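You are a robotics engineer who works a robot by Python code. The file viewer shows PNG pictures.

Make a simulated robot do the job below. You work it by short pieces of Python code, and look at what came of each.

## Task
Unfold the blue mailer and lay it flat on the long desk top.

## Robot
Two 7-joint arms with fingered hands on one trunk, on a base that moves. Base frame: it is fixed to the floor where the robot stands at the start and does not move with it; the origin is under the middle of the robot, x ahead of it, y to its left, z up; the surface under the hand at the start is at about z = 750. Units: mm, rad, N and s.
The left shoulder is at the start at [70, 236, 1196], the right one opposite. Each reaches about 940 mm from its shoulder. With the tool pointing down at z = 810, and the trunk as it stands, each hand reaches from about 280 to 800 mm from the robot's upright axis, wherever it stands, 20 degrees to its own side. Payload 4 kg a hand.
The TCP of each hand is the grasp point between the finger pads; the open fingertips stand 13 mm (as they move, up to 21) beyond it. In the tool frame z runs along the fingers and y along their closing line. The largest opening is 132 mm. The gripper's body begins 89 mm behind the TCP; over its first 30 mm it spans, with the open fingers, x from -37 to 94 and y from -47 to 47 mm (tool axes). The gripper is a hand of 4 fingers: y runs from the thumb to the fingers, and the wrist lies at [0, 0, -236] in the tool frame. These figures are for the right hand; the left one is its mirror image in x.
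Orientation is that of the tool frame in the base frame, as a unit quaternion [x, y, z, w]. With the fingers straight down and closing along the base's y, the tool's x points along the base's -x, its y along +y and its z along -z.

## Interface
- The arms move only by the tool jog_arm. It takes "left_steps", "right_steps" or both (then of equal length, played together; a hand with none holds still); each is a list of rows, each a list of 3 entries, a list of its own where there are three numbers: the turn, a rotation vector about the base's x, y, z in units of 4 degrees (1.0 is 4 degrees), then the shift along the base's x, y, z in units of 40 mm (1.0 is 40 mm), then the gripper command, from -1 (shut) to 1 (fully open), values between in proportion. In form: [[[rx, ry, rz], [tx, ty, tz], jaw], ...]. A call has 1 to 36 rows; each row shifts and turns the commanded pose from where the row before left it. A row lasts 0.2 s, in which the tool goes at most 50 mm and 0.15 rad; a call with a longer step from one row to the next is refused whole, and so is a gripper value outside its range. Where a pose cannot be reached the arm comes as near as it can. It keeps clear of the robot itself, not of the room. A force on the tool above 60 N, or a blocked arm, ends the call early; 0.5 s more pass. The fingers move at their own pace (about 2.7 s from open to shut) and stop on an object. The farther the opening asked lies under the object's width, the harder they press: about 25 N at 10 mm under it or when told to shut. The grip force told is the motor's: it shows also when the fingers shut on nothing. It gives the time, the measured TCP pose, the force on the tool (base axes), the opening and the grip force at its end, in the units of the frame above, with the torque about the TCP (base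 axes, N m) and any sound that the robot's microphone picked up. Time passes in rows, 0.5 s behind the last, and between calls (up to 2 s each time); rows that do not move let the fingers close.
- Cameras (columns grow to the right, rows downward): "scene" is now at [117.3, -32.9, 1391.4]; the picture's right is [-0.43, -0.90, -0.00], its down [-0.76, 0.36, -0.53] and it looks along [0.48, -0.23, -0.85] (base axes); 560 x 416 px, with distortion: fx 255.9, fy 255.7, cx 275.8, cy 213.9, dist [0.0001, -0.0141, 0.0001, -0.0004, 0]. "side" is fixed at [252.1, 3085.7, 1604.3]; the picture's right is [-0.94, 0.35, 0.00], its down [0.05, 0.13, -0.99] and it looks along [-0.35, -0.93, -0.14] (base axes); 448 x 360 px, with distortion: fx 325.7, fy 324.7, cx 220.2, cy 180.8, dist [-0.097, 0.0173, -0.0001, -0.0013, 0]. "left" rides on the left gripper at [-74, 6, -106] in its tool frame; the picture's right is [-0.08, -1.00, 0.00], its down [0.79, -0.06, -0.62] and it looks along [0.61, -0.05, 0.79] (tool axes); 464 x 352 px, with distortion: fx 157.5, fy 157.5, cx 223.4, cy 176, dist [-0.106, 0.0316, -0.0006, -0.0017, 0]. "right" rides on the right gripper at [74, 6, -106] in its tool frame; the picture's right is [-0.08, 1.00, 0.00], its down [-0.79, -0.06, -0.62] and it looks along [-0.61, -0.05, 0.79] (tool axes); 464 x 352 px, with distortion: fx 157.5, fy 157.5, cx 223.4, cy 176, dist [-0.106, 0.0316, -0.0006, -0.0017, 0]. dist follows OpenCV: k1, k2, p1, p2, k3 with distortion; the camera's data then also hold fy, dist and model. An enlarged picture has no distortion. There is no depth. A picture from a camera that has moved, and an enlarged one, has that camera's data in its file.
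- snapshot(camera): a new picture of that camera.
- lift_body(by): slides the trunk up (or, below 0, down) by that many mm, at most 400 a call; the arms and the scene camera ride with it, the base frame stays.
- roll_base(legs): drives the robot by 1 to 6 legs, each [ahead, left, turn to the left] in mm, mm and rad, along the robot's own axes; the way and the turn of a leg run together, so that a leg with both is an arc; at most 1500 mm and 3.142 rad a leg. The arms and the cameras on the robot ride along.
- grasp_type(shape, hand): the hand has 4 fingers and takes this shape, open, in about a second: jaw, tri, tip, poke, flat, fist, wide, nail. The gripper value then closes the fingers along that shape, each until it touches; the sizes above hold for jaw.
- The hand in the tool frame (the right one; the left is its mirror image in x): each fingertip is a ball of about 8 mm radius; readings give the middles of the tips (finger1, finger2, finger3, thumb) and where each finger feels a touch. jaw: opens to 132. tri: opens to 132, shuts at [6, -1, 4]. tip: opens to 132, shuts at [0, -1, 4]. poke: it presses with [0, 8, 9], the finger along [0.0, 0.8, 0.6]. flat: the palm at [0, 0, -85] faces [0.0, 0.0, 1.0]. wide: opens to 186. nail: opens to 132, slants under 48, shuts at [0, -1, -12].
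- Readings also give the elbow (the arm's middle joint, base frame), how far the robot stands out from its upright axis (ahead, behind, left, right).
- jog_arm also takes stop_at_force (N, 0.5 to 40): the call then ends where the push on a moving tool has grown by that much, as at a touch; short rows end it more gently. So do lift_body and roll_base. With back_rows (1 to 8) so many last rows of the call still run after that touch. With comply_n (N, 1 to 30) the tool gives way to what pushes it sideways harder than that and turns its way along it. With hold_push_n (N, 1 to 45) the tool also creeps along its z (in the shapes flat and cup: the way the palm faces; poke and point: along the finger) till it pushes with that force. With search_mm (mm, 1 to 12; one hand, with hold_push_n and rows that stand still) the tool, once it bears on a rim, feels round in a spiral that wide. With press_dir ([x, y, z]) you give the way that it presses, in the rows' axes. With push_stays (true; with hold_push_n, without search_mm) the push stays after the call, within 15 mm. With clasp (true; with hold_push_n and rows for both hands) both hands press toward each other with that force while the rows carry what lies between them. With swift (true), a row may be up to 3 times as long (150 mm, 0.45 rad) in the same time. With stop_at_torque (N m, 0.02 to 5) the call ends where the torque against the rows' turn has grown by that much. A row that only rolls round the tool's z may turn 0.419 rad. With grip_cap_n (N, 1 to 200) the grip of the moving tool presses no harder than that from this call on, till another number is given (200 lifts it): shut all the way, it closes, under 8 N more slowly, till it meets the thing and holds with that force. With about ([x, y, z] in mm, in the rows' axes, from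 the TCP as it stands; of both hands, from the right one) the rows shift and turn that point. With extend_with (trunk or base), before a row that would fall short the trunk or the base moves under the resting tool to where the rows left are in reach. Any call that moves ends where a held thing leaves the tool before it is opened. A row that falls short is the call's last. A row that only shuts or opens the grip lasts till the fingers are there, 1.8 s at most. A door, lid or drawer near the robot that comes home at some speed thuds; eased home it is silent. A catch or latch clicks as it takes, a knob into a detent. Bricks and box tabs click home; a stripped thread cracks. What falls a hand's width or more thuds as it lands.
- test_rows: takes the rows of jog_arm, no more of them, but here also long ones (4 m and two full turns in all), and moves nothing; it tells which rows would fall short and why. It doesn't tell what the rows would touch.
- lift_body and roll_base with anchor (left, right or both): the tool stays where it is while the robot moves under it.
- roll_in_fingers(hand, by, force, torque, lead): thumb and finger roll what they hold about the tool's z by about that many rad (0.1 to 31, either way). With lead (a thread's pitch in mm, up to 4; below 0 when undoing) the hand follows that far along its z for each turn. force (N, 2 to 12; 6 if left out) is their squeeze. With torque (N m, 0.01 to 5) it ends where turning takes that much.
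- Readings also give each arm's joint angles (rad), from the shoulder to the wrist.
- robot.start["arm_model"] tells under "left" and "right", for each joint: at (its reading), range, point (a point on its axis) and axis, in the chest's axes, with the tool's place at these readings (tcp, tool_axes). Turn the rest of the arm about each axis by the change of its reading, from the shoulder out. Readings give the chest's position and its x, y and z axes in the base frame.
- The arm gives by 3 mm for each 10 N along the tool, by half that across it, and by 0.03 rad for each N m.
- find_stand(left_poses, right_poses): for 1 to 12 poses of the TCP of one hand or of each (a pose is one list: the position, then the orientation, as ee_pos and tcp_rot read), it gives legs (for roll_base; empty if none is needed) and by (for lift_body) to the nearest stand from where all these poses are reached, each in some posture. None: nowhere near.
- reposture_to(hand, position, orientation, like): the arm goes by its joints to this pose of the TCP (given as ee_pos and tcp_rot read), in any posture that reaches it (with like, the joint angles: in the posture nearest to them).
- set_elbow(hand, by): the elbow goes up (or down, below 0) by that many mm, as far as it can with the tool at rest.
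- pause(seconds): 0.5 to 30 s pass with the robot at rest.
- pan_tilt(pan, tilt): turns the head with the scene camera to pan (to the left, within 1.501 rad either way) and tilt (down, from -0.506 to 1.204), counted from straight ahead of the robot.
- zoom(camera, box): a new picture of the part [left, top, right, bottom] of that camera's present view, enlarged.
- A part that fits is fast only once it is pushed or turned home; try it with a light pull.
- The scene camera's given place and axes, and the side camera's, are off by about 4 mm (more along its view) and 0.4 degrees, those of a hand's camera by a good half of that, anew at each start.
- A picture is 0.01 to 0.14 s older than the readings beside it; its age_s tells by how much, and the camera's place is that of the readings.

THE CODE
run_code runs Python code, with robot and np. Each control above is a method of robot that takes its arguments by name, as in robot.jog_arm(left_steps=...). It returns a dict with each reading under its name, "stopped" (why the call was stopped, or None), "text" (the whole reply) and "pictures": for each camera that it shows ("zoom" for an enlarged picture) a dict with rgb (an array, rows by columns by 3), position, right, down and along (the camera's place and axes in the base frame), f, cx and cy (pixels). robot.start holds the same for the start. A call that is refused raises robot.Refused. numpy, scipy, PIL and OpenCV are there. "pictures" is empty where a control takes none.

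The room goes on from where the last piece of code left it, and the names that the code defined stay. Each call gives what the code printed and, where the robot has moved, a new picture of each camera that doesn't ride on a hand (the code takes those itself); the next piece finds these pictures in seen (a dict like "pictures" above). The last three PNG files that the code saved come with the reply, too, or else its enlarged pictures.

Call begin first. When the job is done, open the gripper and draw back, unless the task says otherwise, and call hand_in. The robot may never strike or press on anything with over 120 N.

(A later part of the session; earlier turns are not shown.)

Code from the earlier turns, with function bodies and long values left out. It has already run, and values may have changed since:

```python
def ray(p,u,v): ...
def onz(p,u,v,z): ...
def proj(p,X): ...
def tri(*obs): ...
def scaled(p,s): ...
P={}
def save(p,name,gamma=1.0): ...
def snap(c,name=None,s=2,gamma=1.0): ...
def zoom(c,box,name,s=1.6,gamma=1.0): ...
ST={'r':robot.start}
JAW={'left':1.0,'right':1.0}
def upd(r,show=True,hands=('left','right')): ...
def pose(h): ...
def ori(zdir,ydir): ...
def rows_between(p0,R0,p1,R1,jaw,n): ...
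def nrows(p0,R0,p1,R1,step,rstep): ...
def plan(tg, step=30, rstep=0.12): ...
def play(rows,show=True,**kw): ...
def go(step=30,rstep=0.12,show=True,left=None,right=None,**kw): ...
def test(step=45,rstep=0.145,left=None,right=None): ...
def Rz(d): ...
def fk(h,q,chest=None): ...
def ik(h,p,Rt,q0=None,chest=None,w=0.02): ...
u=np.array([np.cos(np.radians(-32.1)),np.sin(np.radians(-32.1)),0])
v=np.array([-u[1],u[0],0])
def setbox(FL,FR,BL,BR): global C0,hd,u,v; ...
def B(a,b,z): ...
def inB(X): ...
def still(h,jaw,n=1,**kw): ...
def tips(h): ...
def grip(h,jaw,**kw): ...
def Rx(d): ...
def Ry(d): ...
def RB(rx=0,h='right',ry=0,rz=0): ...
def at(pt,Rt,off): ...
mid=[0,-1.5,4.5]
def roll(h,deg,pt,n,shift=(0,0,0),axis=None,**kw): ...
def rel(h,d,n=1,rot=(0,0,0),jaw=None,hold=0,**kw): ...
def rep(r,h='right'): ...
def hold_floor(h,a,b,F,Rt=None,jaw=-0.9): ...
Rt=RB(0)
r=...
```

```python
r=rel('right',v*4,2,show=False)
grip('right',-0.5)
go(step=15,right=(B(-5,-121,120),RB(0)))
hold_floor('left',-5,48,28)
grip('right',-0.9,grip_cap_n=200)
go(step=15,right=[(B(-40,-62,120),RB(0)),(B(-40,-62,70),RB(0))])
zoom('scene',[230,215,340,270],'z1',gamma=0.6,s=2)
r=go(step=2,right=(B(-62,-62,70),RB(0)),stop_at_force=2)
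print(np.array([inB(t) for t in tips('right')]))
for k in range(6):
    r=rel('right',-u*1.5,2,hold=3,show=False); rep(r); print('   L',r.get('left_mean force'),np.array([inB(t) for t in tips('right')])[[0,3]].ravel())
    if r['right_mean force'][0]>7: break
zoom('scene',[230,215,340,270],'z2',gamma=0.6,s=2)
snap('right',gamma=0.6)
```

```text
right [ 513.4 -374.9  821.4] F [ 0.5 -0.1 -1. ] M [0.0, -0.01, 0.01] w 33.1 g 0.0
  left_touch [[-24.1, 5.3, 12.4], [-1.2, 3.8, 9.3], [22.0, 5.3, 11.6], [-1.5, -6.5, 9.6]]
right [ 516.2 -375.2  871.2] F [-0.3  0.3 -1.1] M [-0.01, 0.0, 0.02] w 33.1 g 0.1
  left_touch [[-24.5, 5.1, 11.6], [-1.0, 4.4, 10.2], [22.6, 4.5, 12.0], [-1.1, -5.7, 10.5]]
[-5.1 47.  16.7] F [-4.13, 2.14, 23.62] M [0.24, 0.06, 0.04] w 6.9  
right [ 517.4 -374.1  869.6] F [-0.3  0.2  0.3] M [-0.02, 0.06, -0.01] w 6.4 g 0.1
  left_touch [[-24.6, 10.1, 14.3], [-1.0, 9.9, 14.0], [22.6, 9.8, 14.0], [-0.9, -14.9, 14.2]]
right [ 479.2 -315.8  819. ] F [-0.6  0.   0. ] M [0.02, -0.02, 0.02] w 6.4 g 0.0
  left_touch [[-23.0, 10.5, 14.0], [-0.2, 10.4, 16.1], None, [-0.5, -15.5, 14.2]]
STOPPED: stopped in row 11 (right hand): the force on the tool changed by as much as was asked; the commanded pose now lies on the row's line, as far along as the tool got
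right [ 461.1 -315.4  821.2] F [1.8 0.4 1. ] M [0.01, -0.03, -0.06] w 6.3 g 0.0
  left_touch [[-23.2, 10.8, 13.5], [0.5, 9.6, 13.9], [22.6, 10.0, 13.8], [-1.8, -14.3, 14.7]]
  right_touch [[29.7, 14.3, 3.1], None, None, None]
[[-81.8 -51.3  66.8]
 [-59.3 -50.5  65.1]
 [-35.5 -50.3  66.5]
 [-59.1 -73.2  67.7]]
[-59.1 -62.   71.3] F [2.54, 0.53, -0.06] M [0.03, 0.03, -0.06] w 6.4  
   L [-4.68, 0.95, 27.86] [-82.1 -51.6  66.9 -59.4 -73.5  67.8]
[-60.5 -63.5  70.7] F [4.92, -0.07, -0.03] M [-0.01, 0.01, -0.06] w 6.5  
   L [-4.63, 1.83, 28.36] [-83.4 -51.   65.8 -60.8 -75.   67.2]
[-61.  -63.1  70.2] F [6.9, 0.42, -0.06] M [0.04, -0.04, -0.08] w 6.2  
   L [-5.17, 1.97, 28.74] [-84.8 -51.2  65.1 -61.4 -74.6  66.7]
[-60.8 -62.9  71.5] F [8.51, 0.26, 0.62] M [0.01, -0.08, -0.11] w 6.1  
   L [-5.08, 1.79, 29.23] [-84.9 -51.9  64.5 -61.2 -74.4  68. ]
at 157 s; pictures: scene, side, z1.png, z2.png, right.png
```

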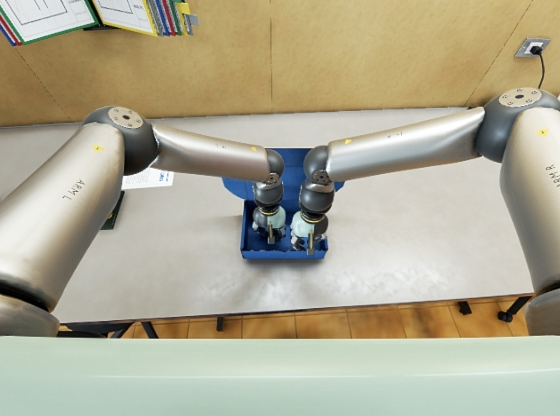

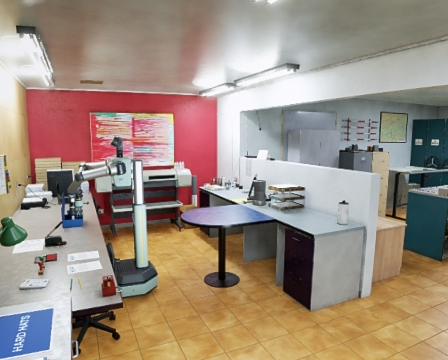

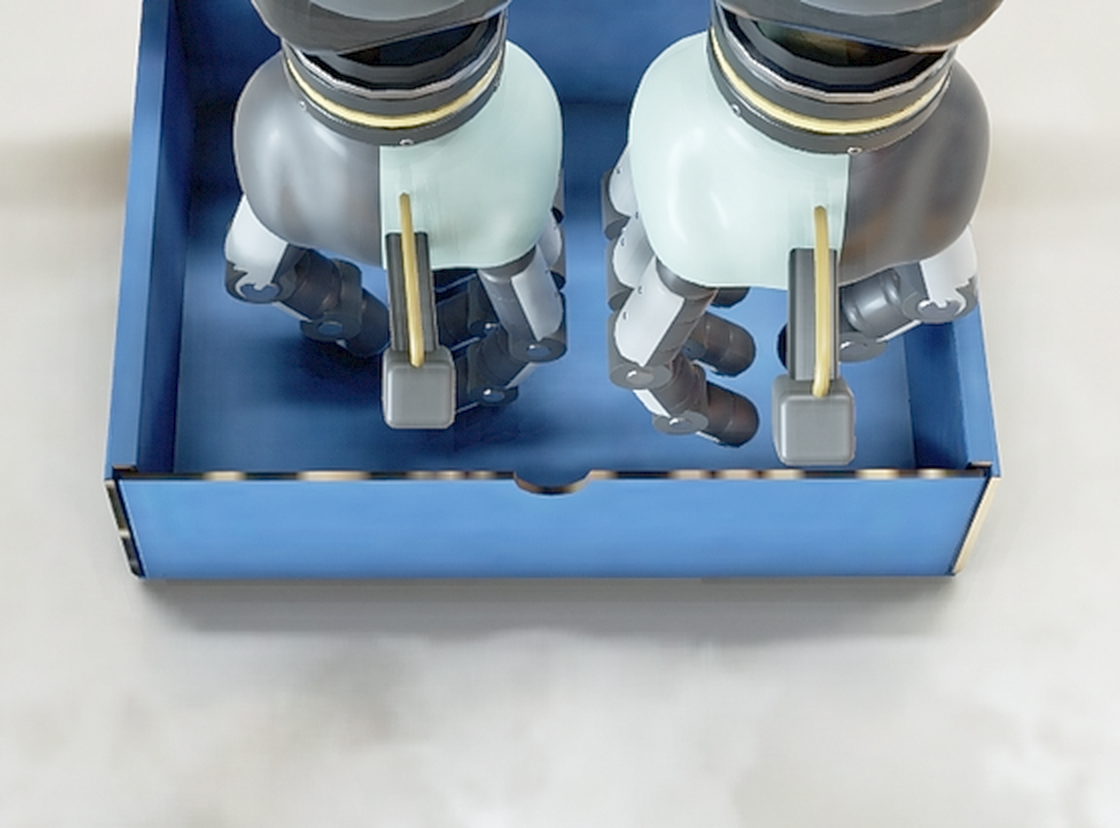

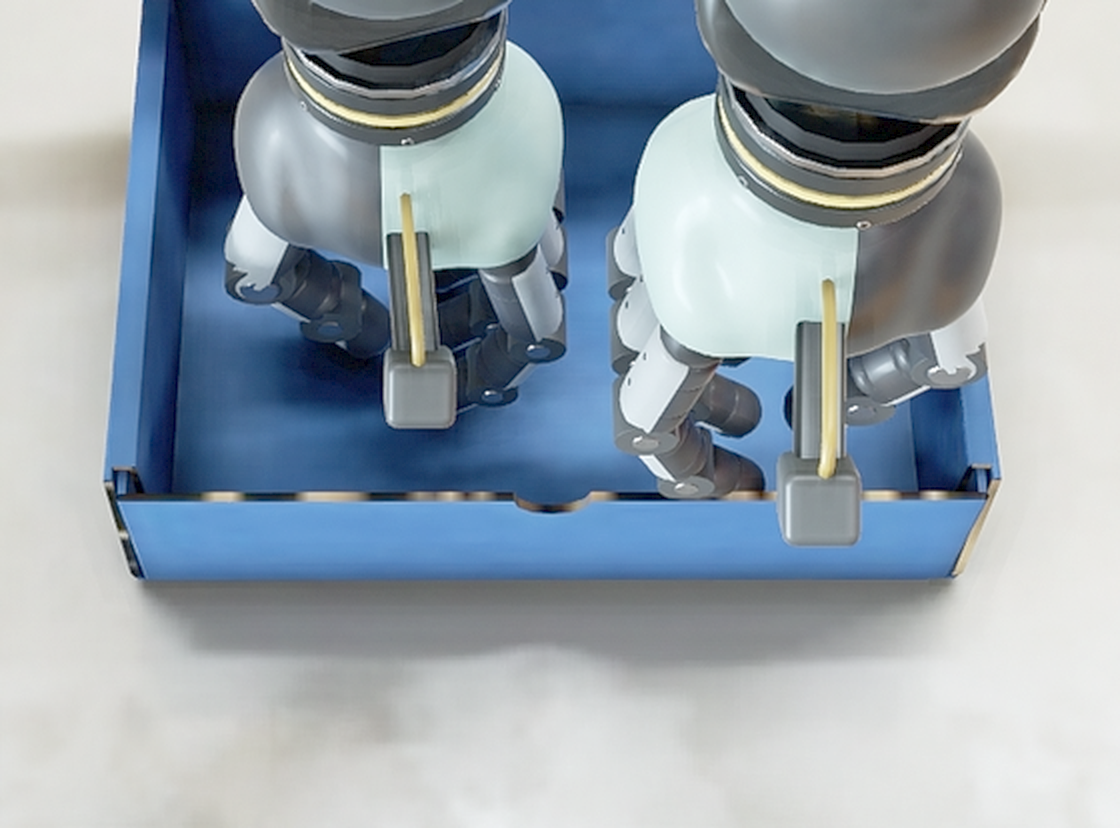

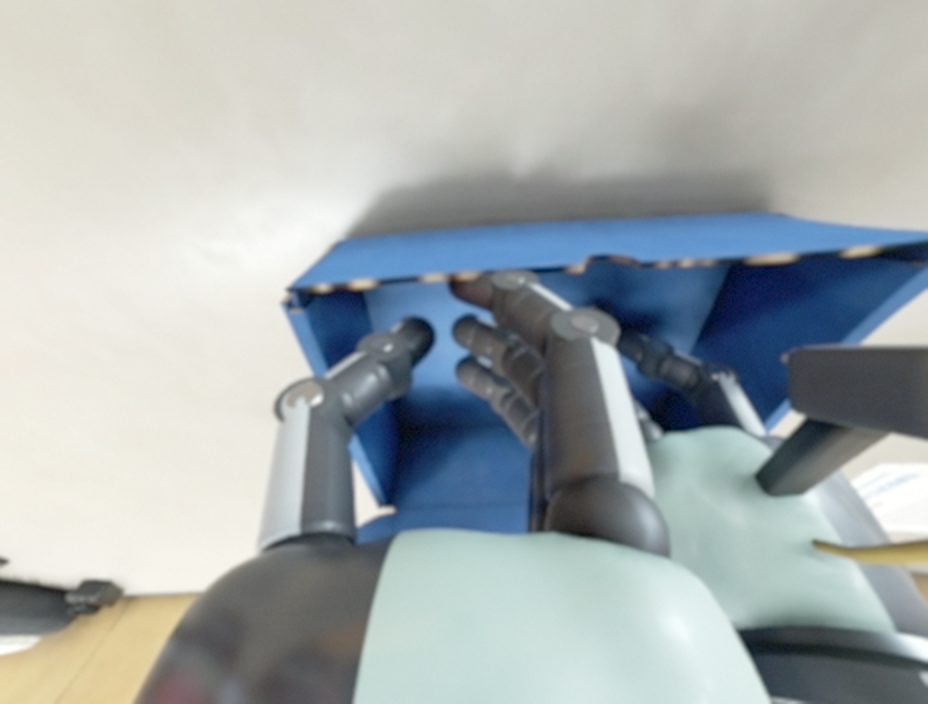

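```python
zoom('scene',[305,225,345,265],'z1',gamma=0.5,s=2)
zoom('scene',[225,225,265,265],'z2',gamma=0.5,s=2)
zoom('right',[125,110,205,190],'z3',gamma=0.45,s=2.2)
```

```text
at 157 s; pictures: z1.png, z2.png, z3.png
```

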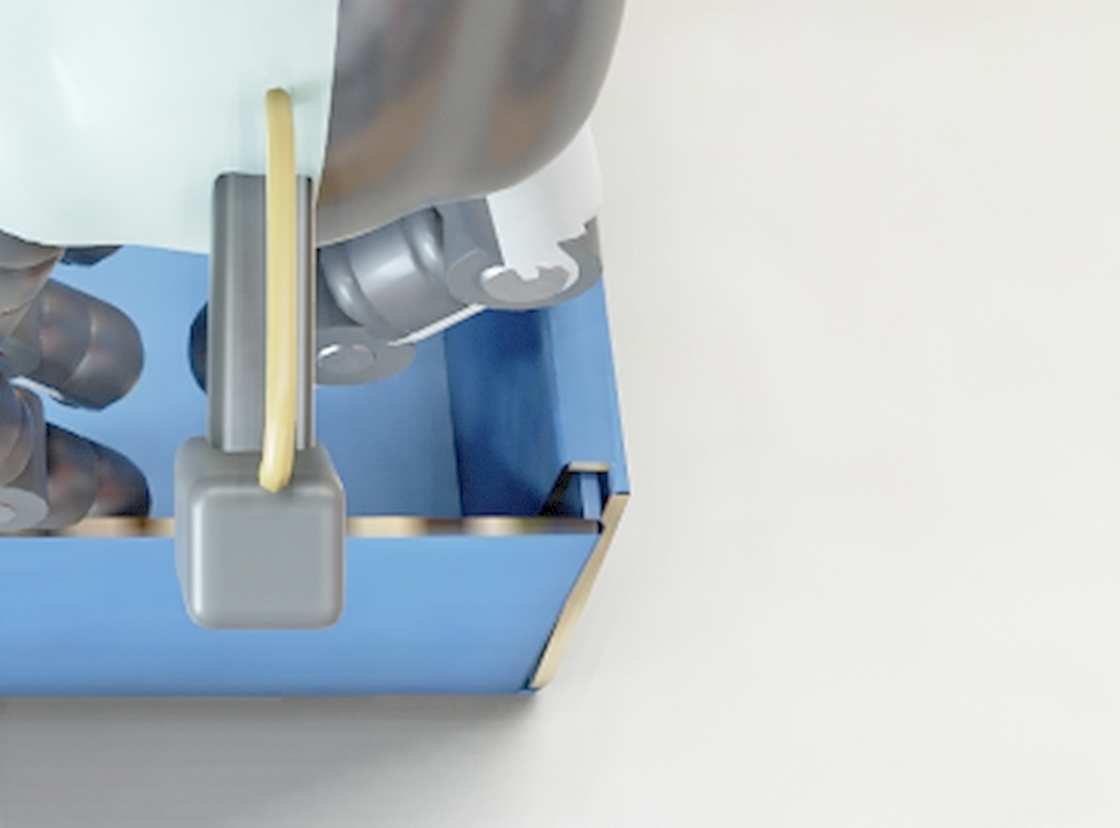

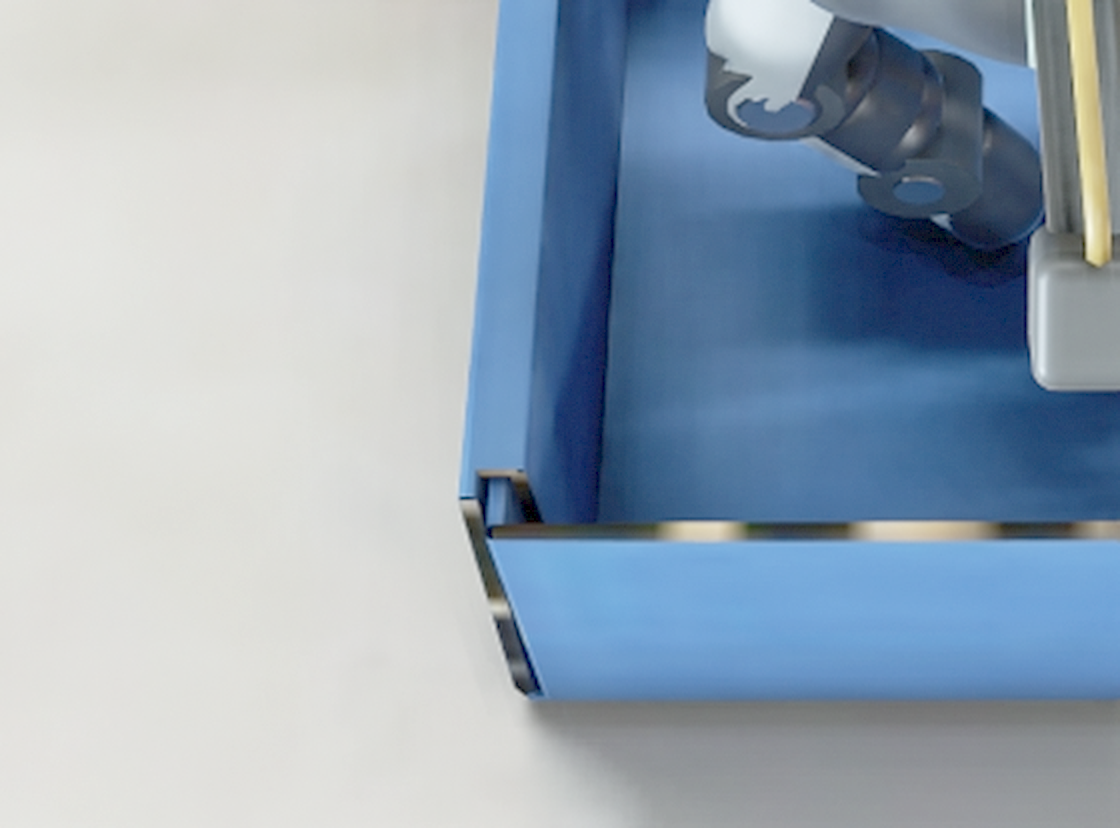

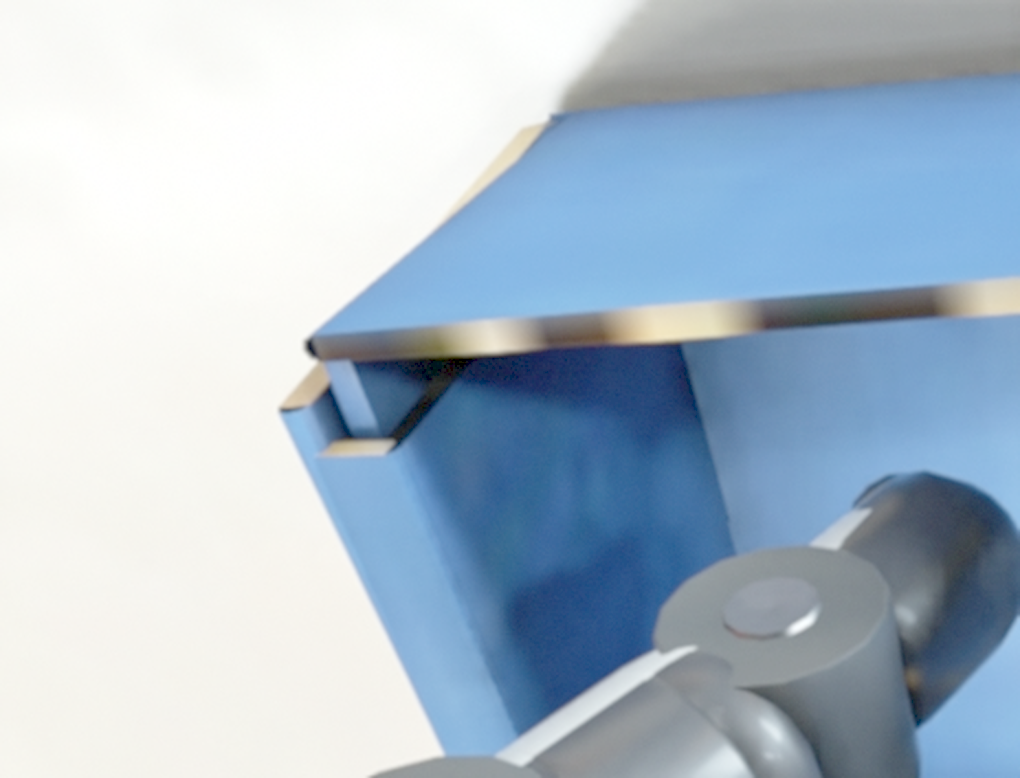

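```python
for k in range(8):
    r=rel('right',u*2,2,hold=6,show=False); rep(r); print('   ',r.get('right_touch'))
zoom('scene',[230,215,340,270],'z2',gamma=0.6,s=2)
```

```text
[-60.4 -62.1  71. ] F [5.84, -0.04, -0.14] M [0.03, 0.01, -0.06] w 5.8  
    [[29.6, 12.7, 3.8], None, None, None]
[-60.5 -63.2  71.9] F [2.75, 0.52, -0.12] M [0.0, -0.02, -0.05] w 6.3  
    [[28.9, 14.3, 3.7], None, None, None]
[-58.1 -62.1  71. ] F [0.4, 0.19, 0.02] M [0.04, -0.03, 0.0] w 6.1  
    [[30.0, 12.2, 4.9], None, None, None]
[-57.4 -62.1  71.1] F [0.27, -0.07, 0.01] M [0.01, 0.01, 0.0] w 6.1  
    None
[-55.  -63.5  71.5] F [-0.04, -0.2, 0.04] M [0.02, -0.01, 0.01] w 6.1  
    None
[-54.3 -62.5  72. ] F [0.01, 0.08, -0.05] M [-0.03, 0.0, 0.02] w 6.1  
    None
[-49.6 -62.7  72.1] F [-0.07, -0.06, 0.1] M [0.0, -0.02, 0.0] w 6.1  
    None
[-48.5 -61.7  69.7] F [-0.15, 0.08, 0.02] M [-0.01, 0.02, 0.02] w 6.1  
    None
at 171 s; pictures: scene, side, z2.png
```

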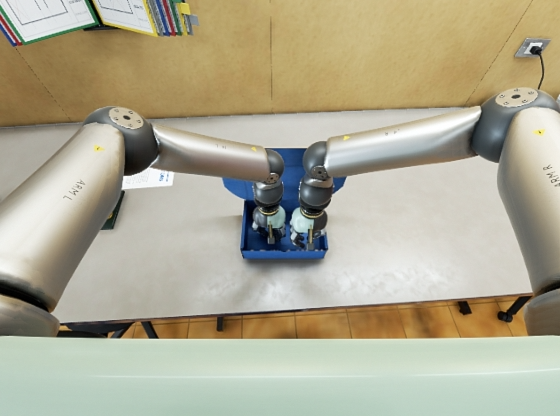

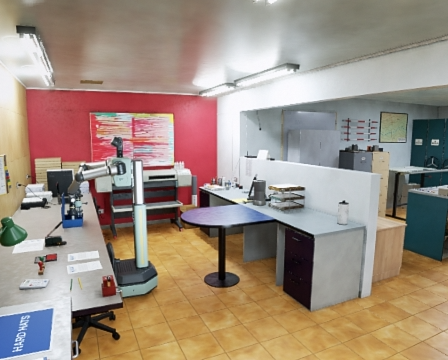

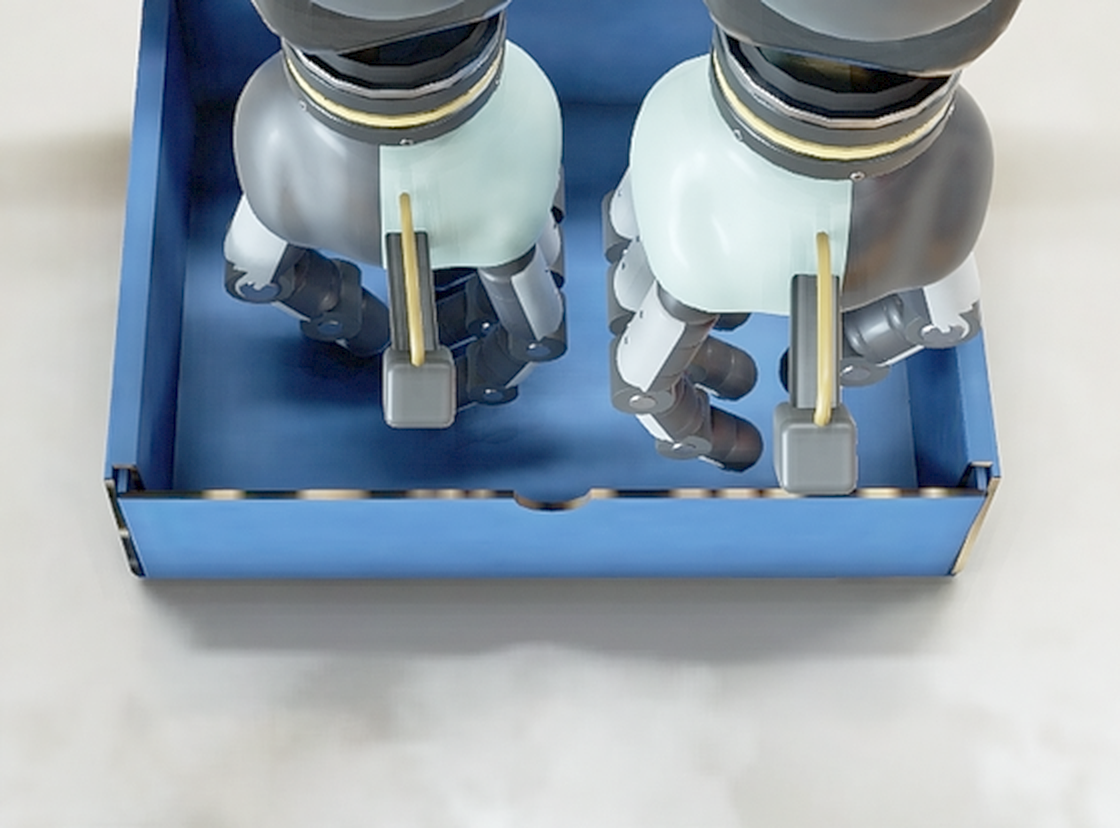

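```python
go(step=15,right=(B(-40,-62,125),RB(0)))
go(step=15,right=(B(-5,-135,125),RB(0),-0.3))
grip('right',-0.3)
ft=np.array(ST['r']['right_fingertips']); print(ft)
f2=[0,ft[:3,1].mean(),ft[:3,2].mean()]
go(step=10,right=(at(B(-2,-102,78),RB(0),f2),RB(0)))
print(np.array([inB(t) for t in tips('right')]))
zoom('scene',[305,225,345,265],'z1',gamma=0.6,s=1.5)
r=go(step=2,right=(at(B(-2,-115,78),RB(0),f2),RB(0)),stop_at_force=2)
print(np.array([inB(t) for t in tips('right')]))
for k in range(8):
    r=rel('right',-v*1.5,2,hold=3,show=False); rep(r); print('   L',r.get('left_mean force'),np.array([inB(t) for t in tips('right')])[1], r.get('right_touch'))
    if r['right_mean force'][1]>12: break
zoom('scene',[305,225,345,265],'z2',gamma=0.6,s=1.5)
snap('right',gamma=0.6)
```

```text
right [ 480.7 -316.9  875.7] F [ 0.9  0.  -0.1] M [-0.02, 0.04, 0.01] w 6.1 g 0.1
  left_touch [[-23.9, 10.2, 14.0], [-1.0, 10.5, 14.3], [21.2, 10.5, 14.9], [-0.9, -15.2, 14.9]]
right [ 513.7 -389.   875.6] F [ 0.  -0.3  0.4] M [-0.03, 0.01, 0.01] w 45.8 g 0.2
  left_touch [[-23.5, 10.1, 13.4], [-1.3, 10.0, 13.6], [21.3, 10.6, 13.5], [-1.1, -14.8, 13.5]]
right [ 513.4 -388.7  875.5] F [ 0.7 -0.3 -0.2] M [0.01, -0.02, 0.0] w 45.8 g 0.1
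  left_touch [[-24.5, 9.4, 14.7], [-1.1, 9.8, 14.7], [22.2, 9.6, 14.2], [-1.1, -14.9, 15.5]]
[[ 22.6  31.    4.7]
 [  0.3  30.    4.6]
 [-23.   31.4   5.4]
 [  0.6 -34.1   3.2]]
right [ 519.3 -385.1  833.6] F [0.1 0.1 0.2] M [-0.01, -0.03, 0.01] w 45.8 g 0.2
  left_touch [[-22.5, 10.6, 13.3], [-0.1, 9.6, 13.3], None, [0.0, -13.6, 15.3]]
[[ -23.6 -100.8   78.9]
 [  -1.3 -101.8   79. ]
 [  22.  -100.4   78.2]
 [  -1.6 -165.9   80.4]]
STOPPED: stopped in row 7 (right hand): the force on the tool changed by as much as was asked; the commanded pose now lies on the row's line, as far along as the tool got
right [ 517.4 -394.3  833. ] F [0.1 0.7 1. ] M [0.02, 0.0, -0.02] w 46.5 g 0.1
  left_touch [[-22.8, 9.3, 14.0], [0.7, 9.5, 13.9], [22.5, 10.1, 13.7], [-0.1, -14.0, 14.0]]
  right_touch [[23.3, 25.0, 9.7], [0.7, 25.1, 8.7], [-23.0, 24.0, 8.9], None]
[[ -26.6 -108.8   78.1]
 [  -2.9 -109.1   78.8]
 [  19.9 -108.9   78.3]
 [  -3.6 -175.    79.7]]
[  -3.2 -141.    83.1] F [0.48, 2.75, 0.48] M [0.04, 0.0, -0.01] w 46.1  
   L [-4.43, 1.49, 29.72] [  -3.2 -109.1   78.1] [[22.6, 24.9, 9.0], [0.5, 24.8, 8.9], [-23.0, 24.8, 9.1], None]
[  -1.7 -141.    82.6] F [0.47, 4.04, 0.74] M [0.05, -0.01, -0.01] w 45.8  
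   L [-4.15, 1.28, 28.94] [  -2.  -109.1   76.5] [[23.2, 26.0, 9.1], [-0.1, 26.7, 9.4], [-23.2, 25.8, 8.9], None]
[  -1.4 -143.2   83.7] F [-1.32, 5.44, 1.46] M [0.07, 0.01, 0.02] w 46.4  
   L [-3.84, 0.86, 28.64] [  -0.8 -112.    78.6] [[22.6, 25.8, 8.7], [-0.1, 26.8, 8.5], [-23.6, 25.9, 9.6], None]
[  -1.9 -142.7   84.1] F [-0.17, 7.37, 2.01] M [0.15, 0.01, 0.0] w 46.2  
   L [-3.92, 0.65, 28.71] [  -1.2 -111.6   79.2] [[22.8, 26.6, 8.6], [0.6, 27.1, 8.7], [-22.5, 27.0, 9.0], None]
[  -1.9 -143.1   84.5] F [-0.28, 7.89, 2.09] M [0.15, 0.01, -0.02] w 46.1  
   L [-4.08, 0.73, 28.69] [  -1.2 -112.    79.6] [[23.4, 27.2, 9.4], [0.0, 27.2, 8.9], [-23.2, 26.7, 9.5], None]
[  -1.4 -145.6   84.7] F [-0.06, 8.89, 2.51] M [0.2, 0.01, 0.0] w 45.7  
   L [-3.49, 0.6, 28.4] [  -0.8 -114.4   79.8] [[23.0, 28.2, 10.1], [0.3, 27.8, 10.4], [-22.9, 28.1, 10.0], None]
[  -1.6 -145.9   85.9] F [0.0, 8.89, 3.86] M [0.22, -0.03, -0.01] w 46.6  
   L [-3.67, 0.16, 28.31] [  -1.  -114.7   81. ] [[23.7, 29.3, 11.7], [-0.1, 29.0, 11.2], [-22.4, 29.5, 10.5], None]
[  -1.5 -146.3   86.3] F [-1.08, 8.08, 7.67] M [0.32, 0.01, -0.02] w 45.8  
   L [-3.47, 0.15, 27.74] [  -0.9 -115.1   81.6] [[24.1, 29.4, 12.6], [-0.1, 28.7, 10.8], [-22.0, 28.9, 11.7], None]
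at 189 s; pictures: scene, side, z1.png, z2.png, right.png
```

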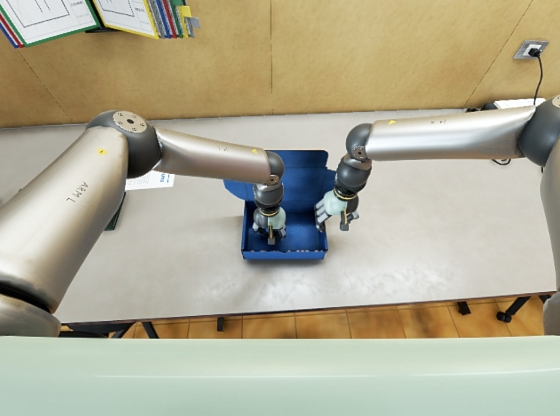

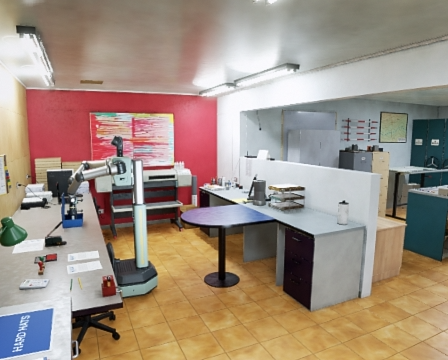

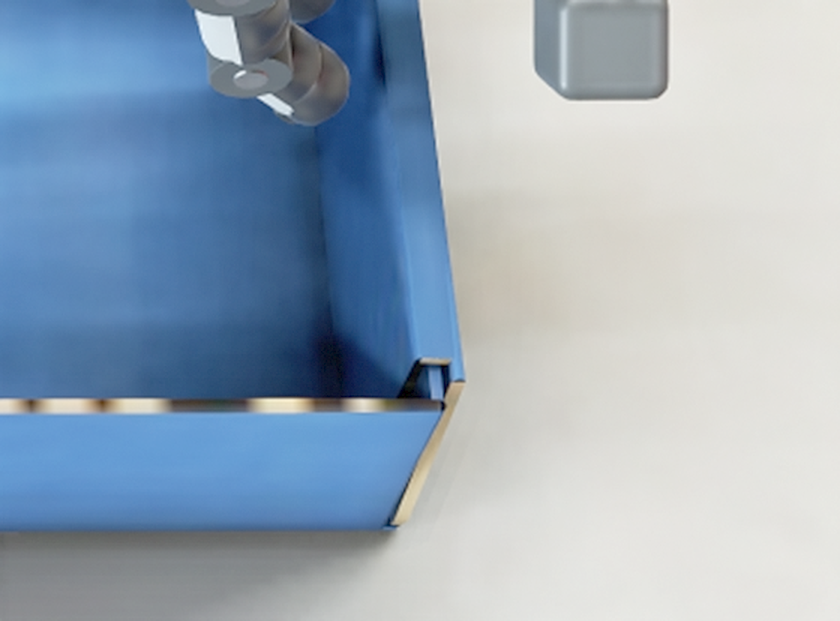

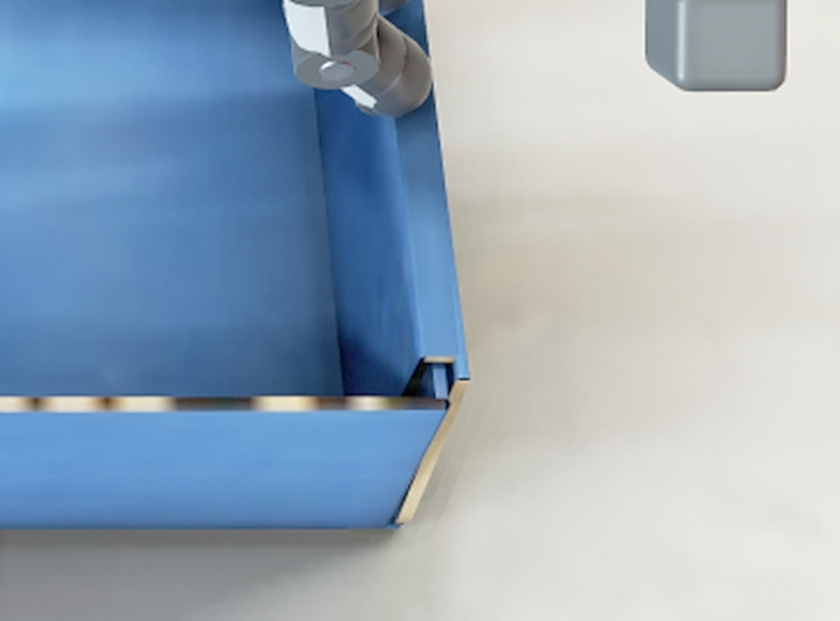

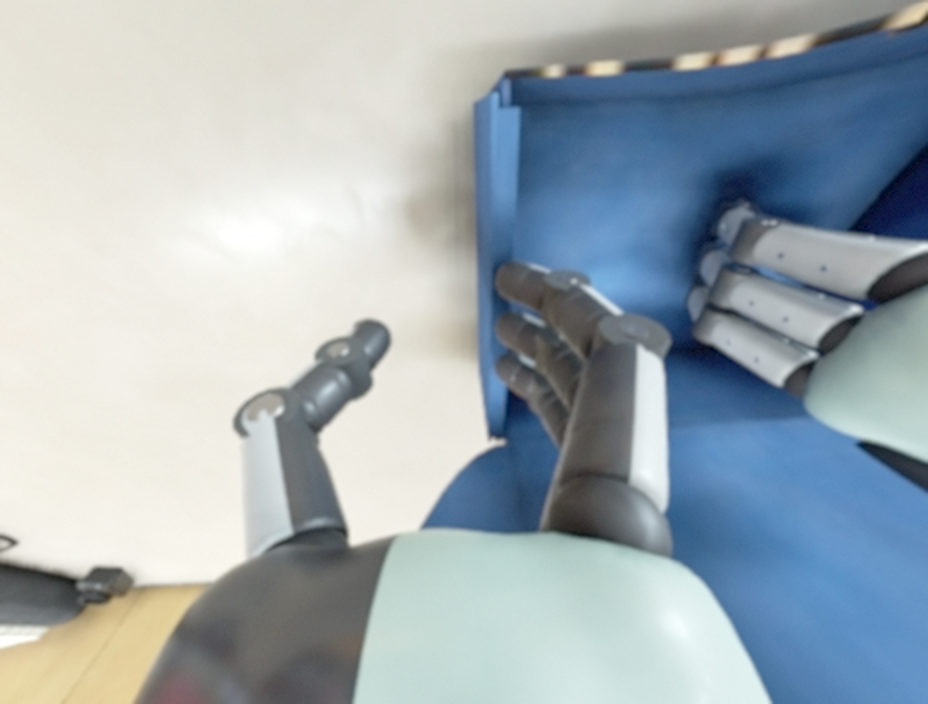

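```python
rel('right',[0,3,12],3,show=False)
go(step=15,right=(B(-40,-150,130),RB(0)))
go(step=20,right=(B(-90,-260,130),RB(0)))
r=robot.grasp_type(shape='nail',hand='right'); upd(r); JAW['right']=1
print(r['right_fingertips'])
for j in (0,-0.3,-0.6,-0.8):
    grip('right',j); print(j,ST['r']['right_fingertips'])
snap('right',gamma=0.6)
zoom('right',[170,110,280,200],'z1',gamma=0.6,s=2)
uv=proj(seen['scene'],pose('right')[0])[0]; print(uv)
zoom('scene',[int(uv[0]-35),int(uv[1]-35),int(uv[0]+35),int(uv[1]+20)],'z2',gamma=0.7,s=2)
```

```text
right [ 479.6 -401.7  880.1] F [-0.1  0.   0.7] M [0.01, 0.0, -0.02] w 45.4 g 0.0
  left_touch [[-23.8, 10.2, 14.6], [-1.4, 10.0, 14.6], None, [-0.9, -14.5, 15.1]]
right [ 430.7 -513.4  878. ] F [0.5 0.4 0.3] M [0.0, 0.02, 0.0] w 45.4 g 0.0
  left_touch [[-23.9, 8.9, 14.6], [-1.4, 9.9, 14.5], None, [-1.1, -15.4, 14.6]]
left [ 515.1 -206.1  765.8] F [-3.1  1.2 29.3] M [0.28, 0.1, 0.01] w 6.3 g 0.1
right [ 430.4 -513.4  878. ] F [-0.1  0.1  0.5] M [0.03, 0.0, 0.01] w 131.3 g 0.0
  left_touch [[-23.7, 9.7, 13.7], [-1.0, 10.4, 13.2], None, [-1.1, -13.8, 15.5]]
[[23.0, 96.7, -8.4], [-0.1, 72.6, 6.3], [-22.9, 96.7, -8.7], [-0.7, -72.1, 5.7]]
right [ 430.4 -513.4  878. ] F [0.2 0.5 0.7] M [-0.02, -0.01, 0.02] w 65.5 g 0.1
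  left_touch [[-24.3, 9.8, 14.1], None, [22.2, 9.3, 15.5], [-2.1, -13.9, 15.1]]
0 [[21.9, 102.7, -12.0], [-0.1, 40.4, 1.0], [-22.9, 96.7, -8.7], [-0.4, -42.5, 0.3]]
right [ 430.5 -513.4  878. ] F [-0.2  0.5 -0.2] M [0.0, -0.01, 0.0] w 47.5 g 0.1
  left_touch [[-23.2, 10.3, 13.7], [0.0, 9.7, 13.8], [22.7, 9.6, 14.0], [0.0, -15.3, 14.0]]
-0.3 [[21.9, 102.7, -12.0], [0.5, 31.1, -11.0], [-22.9, 101.4, -10.1], [0.3, -33.1, -12.9]]
right [ 430.4 -513.5  878. ] F [-0.3 -0.1 -1.2] M [0.0, 0.01, 0.01] w 26.7 g 0.1
  left_touch [[-22.9, 9.6, 13.7], [-0.1, 10.4, 13.9], None, [-1.4, -14.9, 15.6]]
-0.6 [[23.3, 102.8, -12.3], [0.1, 21.0, -10.9], [-22.6, 97.2, -8.2], [-0.3, -22.5, -13.1]]
right [ 430.4 -513.5  878. ] F [-0.6  0.3 -0.4] M [-0.01, -0.04, 0.06] w 12.9 g 0.1
  left_touch [[-22.7, 10.4, 14.2], [-0.4, 9.3, 13.5], None, [-0.1, -14.5, 15.0]]
-0.8 [[23.3, 102.8, -12.3], [-0.2, 14.6, -12.0], [-23.2, 100.5, -11.1], [0.6, -16.0, -13.3]]
[380.2 242.6]
at 206 s; pictures: scene, side, right.png, z1.png, z2.png
```

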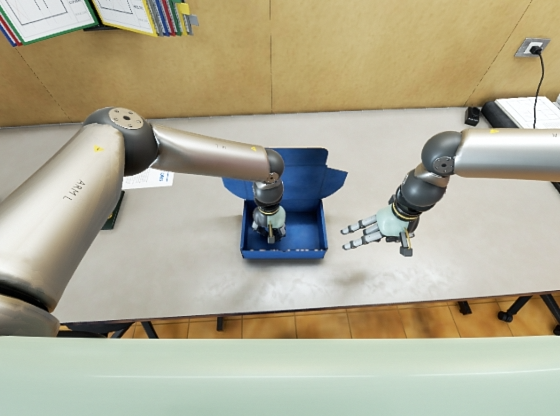

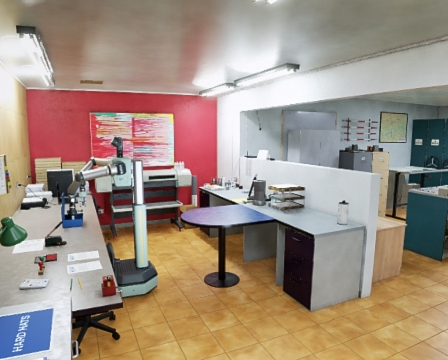

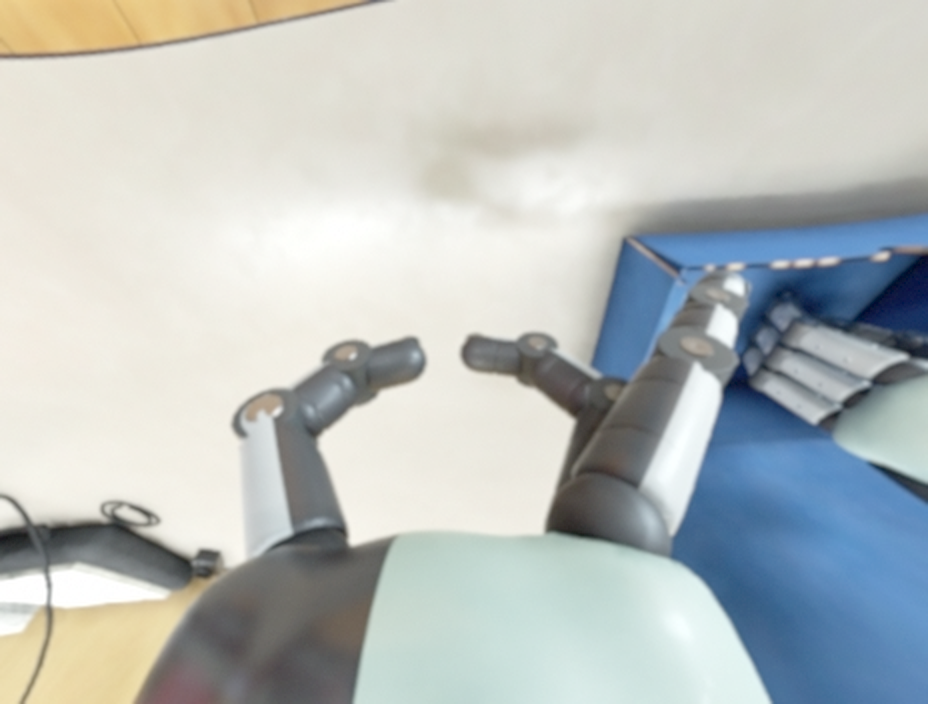

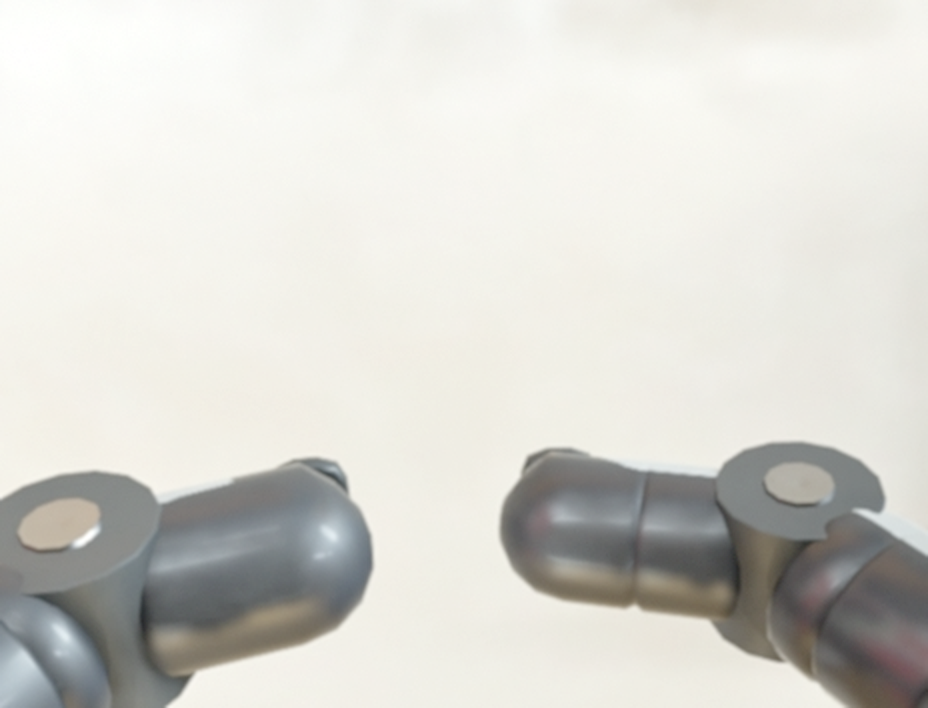

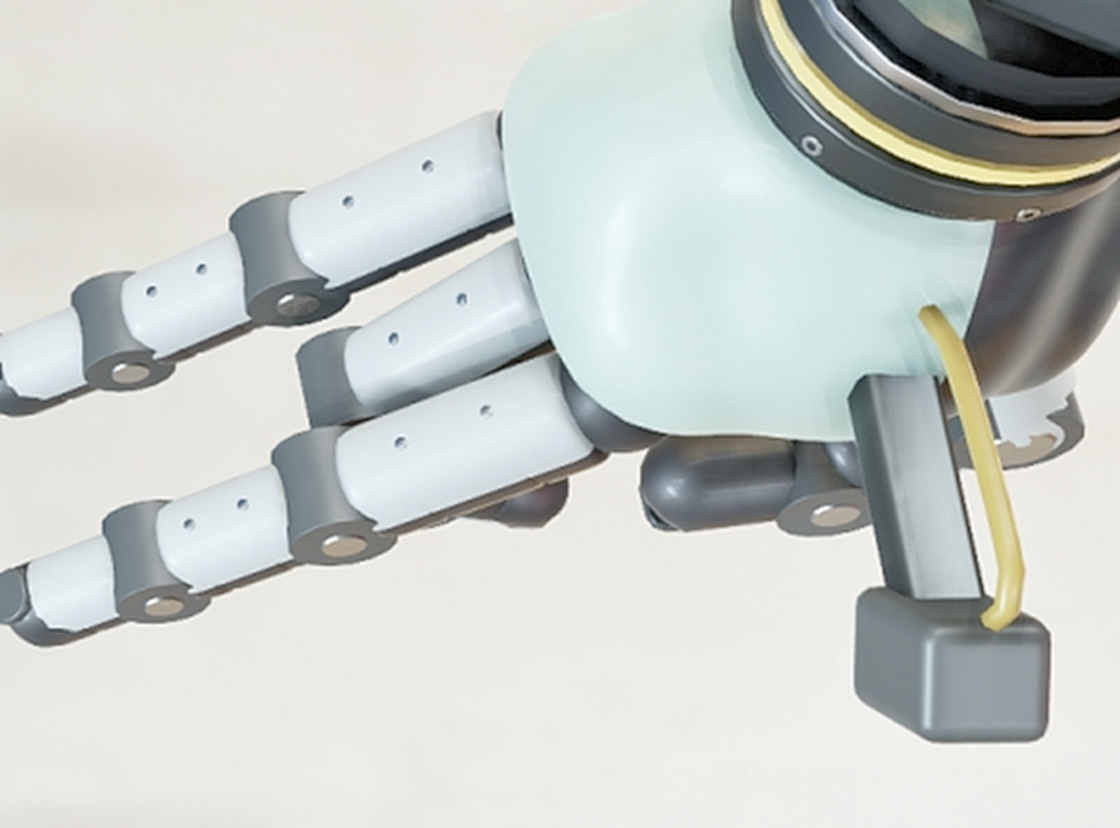

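```python
r=robot.grasp_type(shape='jaw',hand='right'); upd(r,False); JAW['right']=1
grip('right',-0.3)
rel('left',[0,0,15],3,show=False)
go(step=15,left=(B(-15,48,130),RB(0,'left')),right=(B(-20,-200,130),RB(0)))
go(step=20,left=(B(-30,230,170),RB(-20,'left'),0.5),right=(B(-20,-200,130),RB(0)))
zoom('scene',[225,180,345,275],'z1',gamma=0.6,s=2)
test(left=(B(-16,200,160),RB(-85,'left')),right=[(B(0,-121,55),RB(0)),(B(0,-121,110),RB(40))])
```

```text
right [ 430.4 -513.5  878. ] F [ 0.4  0.5 -0.2] M [0.01, 0.02, 0.01] w 46.2 g 0.0
  left_touch [[-24.3, 9.6, 13.9], [-1.0, 10.1, 13.2], None, [-1.6, -15.1, 15.6]]
left [ 504.2 -205.1  880.5] F [ 0.2  0.  -0.8] M [-0.01, 0.03, 0.02] w 6.3 g 0.1
right [ 499.8 -454.2  880.1] F [0.3 0.  0.4] M [-0.02, 0.01, 0.04] w 46.2 g 0.0
left [489.8 -22.7 919.9] F [0.  0.2 0.4] M [0.05, 0.01, -0.01] w 97.4 g 0.0
right [ 501.8 -452.2  880.7] F [ 0.3 -0.4  0.3] M [-0.02, 0.0, 0.0] w 46.2 g 0.1
8 rows: every row is in reach
left fingertips at the last pose, as now bent (base frame): [[479.0, -64.0, 968.0], [502.0, -65.0, 967.0], [525.0, -63.0, 967.0], [502.0, -53.0, 852.0]]
right fingertips at the last pose, as now bent (base frame): [[496.0, -345.0, 799.0], [519.0, -344.0, 799.0], [542.0, -344.0, 799.0], [519.0, -408.0, 800.0]]
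at 217 s; pictures: scene, side, z1.png
```

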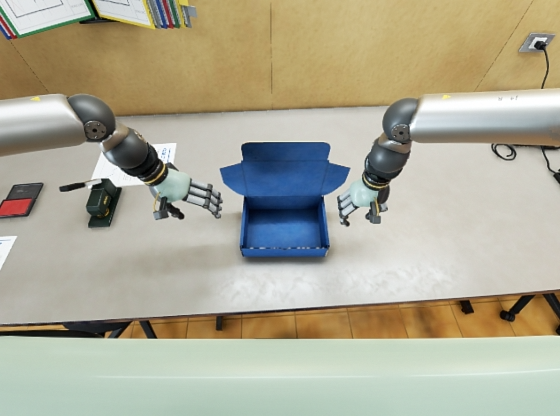

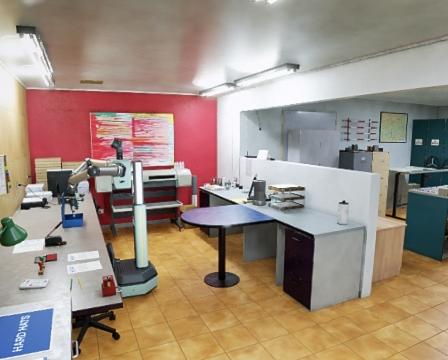

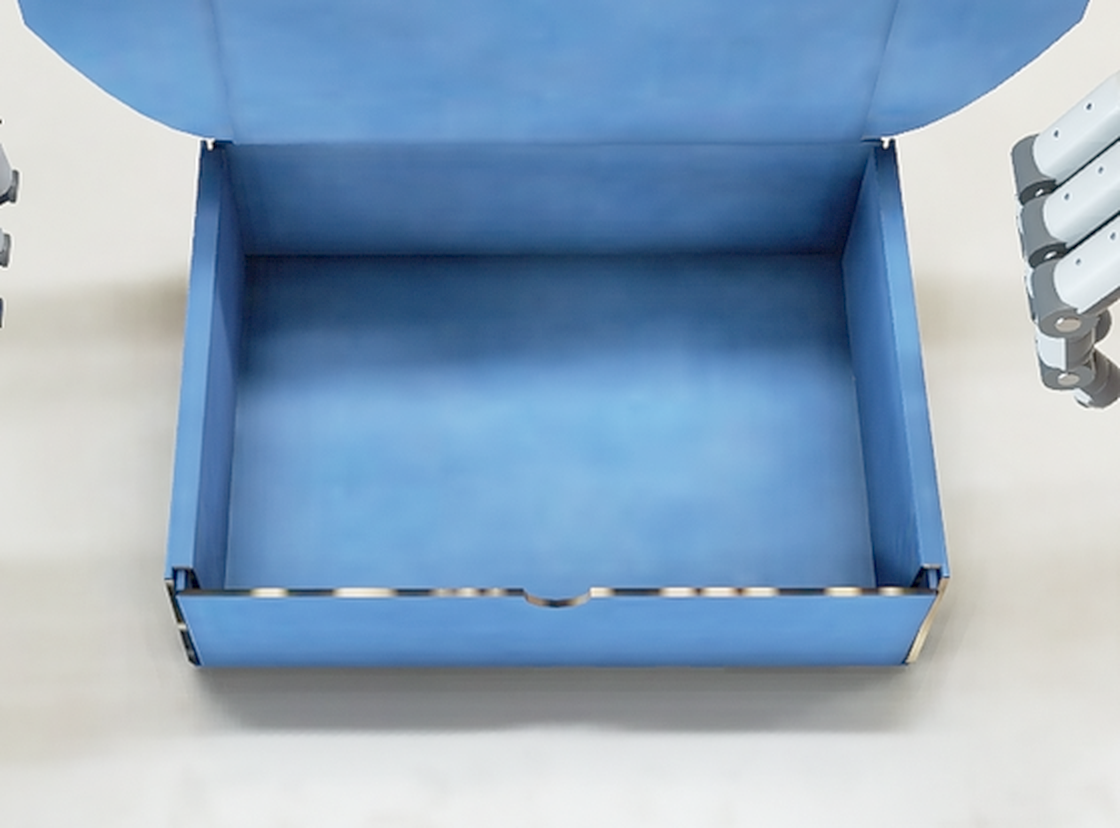

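```python
z1=P['z1']
FL,FR,BL,BR=[onz(z1,*uv,825) for uv in [(164,578),(950,576),(201,140),(895,139)]]
setbox(FL,FR,BL,BR)
go(step=20,left=(B(-16,230,170),RB(-80,'left'),1),right=(B(10,-121,120),RB(0)))
go(step=10,right=(B(10,-120,45),RB(0)))
grip('right',-1,grip_cap_n=200)
go(step=6,rstep=0.05,right=(B(10,-121,85),RB(40)))
snap('left',gamma=0.6)
```

```text
centre [ 521.6 -254.5  750. ] hd 0.15520844316137072 0.035750669028639485 W 253.5453785466328 D 175.0677075991641
left [504.7 -24.7 919.4] F [-0.3  0.1  0.5] M [-0.01, -0.01, -0.03] w 131.3 g 0.0
right [ 531.5 -375.9  868.4] F [ 0.  -0.3 -0.2] M [-0.01, 0.03, 0.0] w 46.2 g 0.1
right [ 530.9 -374.2  796.8] F [-0.1  0.2  0.6] M [0.04, 0.0, 0.03] w 46.2 g 0.0
right [ 531.2 -374.7  796.6] F [0.  0.3 0.3] M [0.06, -0.07, 0.0] w 5.2 g 25.0
  right_touch [[23.0, 4.4, 5.3], [0.1, 5.2, 5.8], [-22.7, 5.4, 4.9], [0.2, -4.1, 3.3]]
right [ 533.3 -375.1  832.8] F [-0.7 -0.1 -1.3] M [-0.12, 0.02, 0.02] w 5.1 g 24.6
  right_touch [[22.5, 6.6, 2.8], [-0.9, 5.8, 4.0], [-23.0, 6.6, 4.0], [0.6, -3.3, 3.5]]
at 230 s; pictures: scene, side, left.png
```

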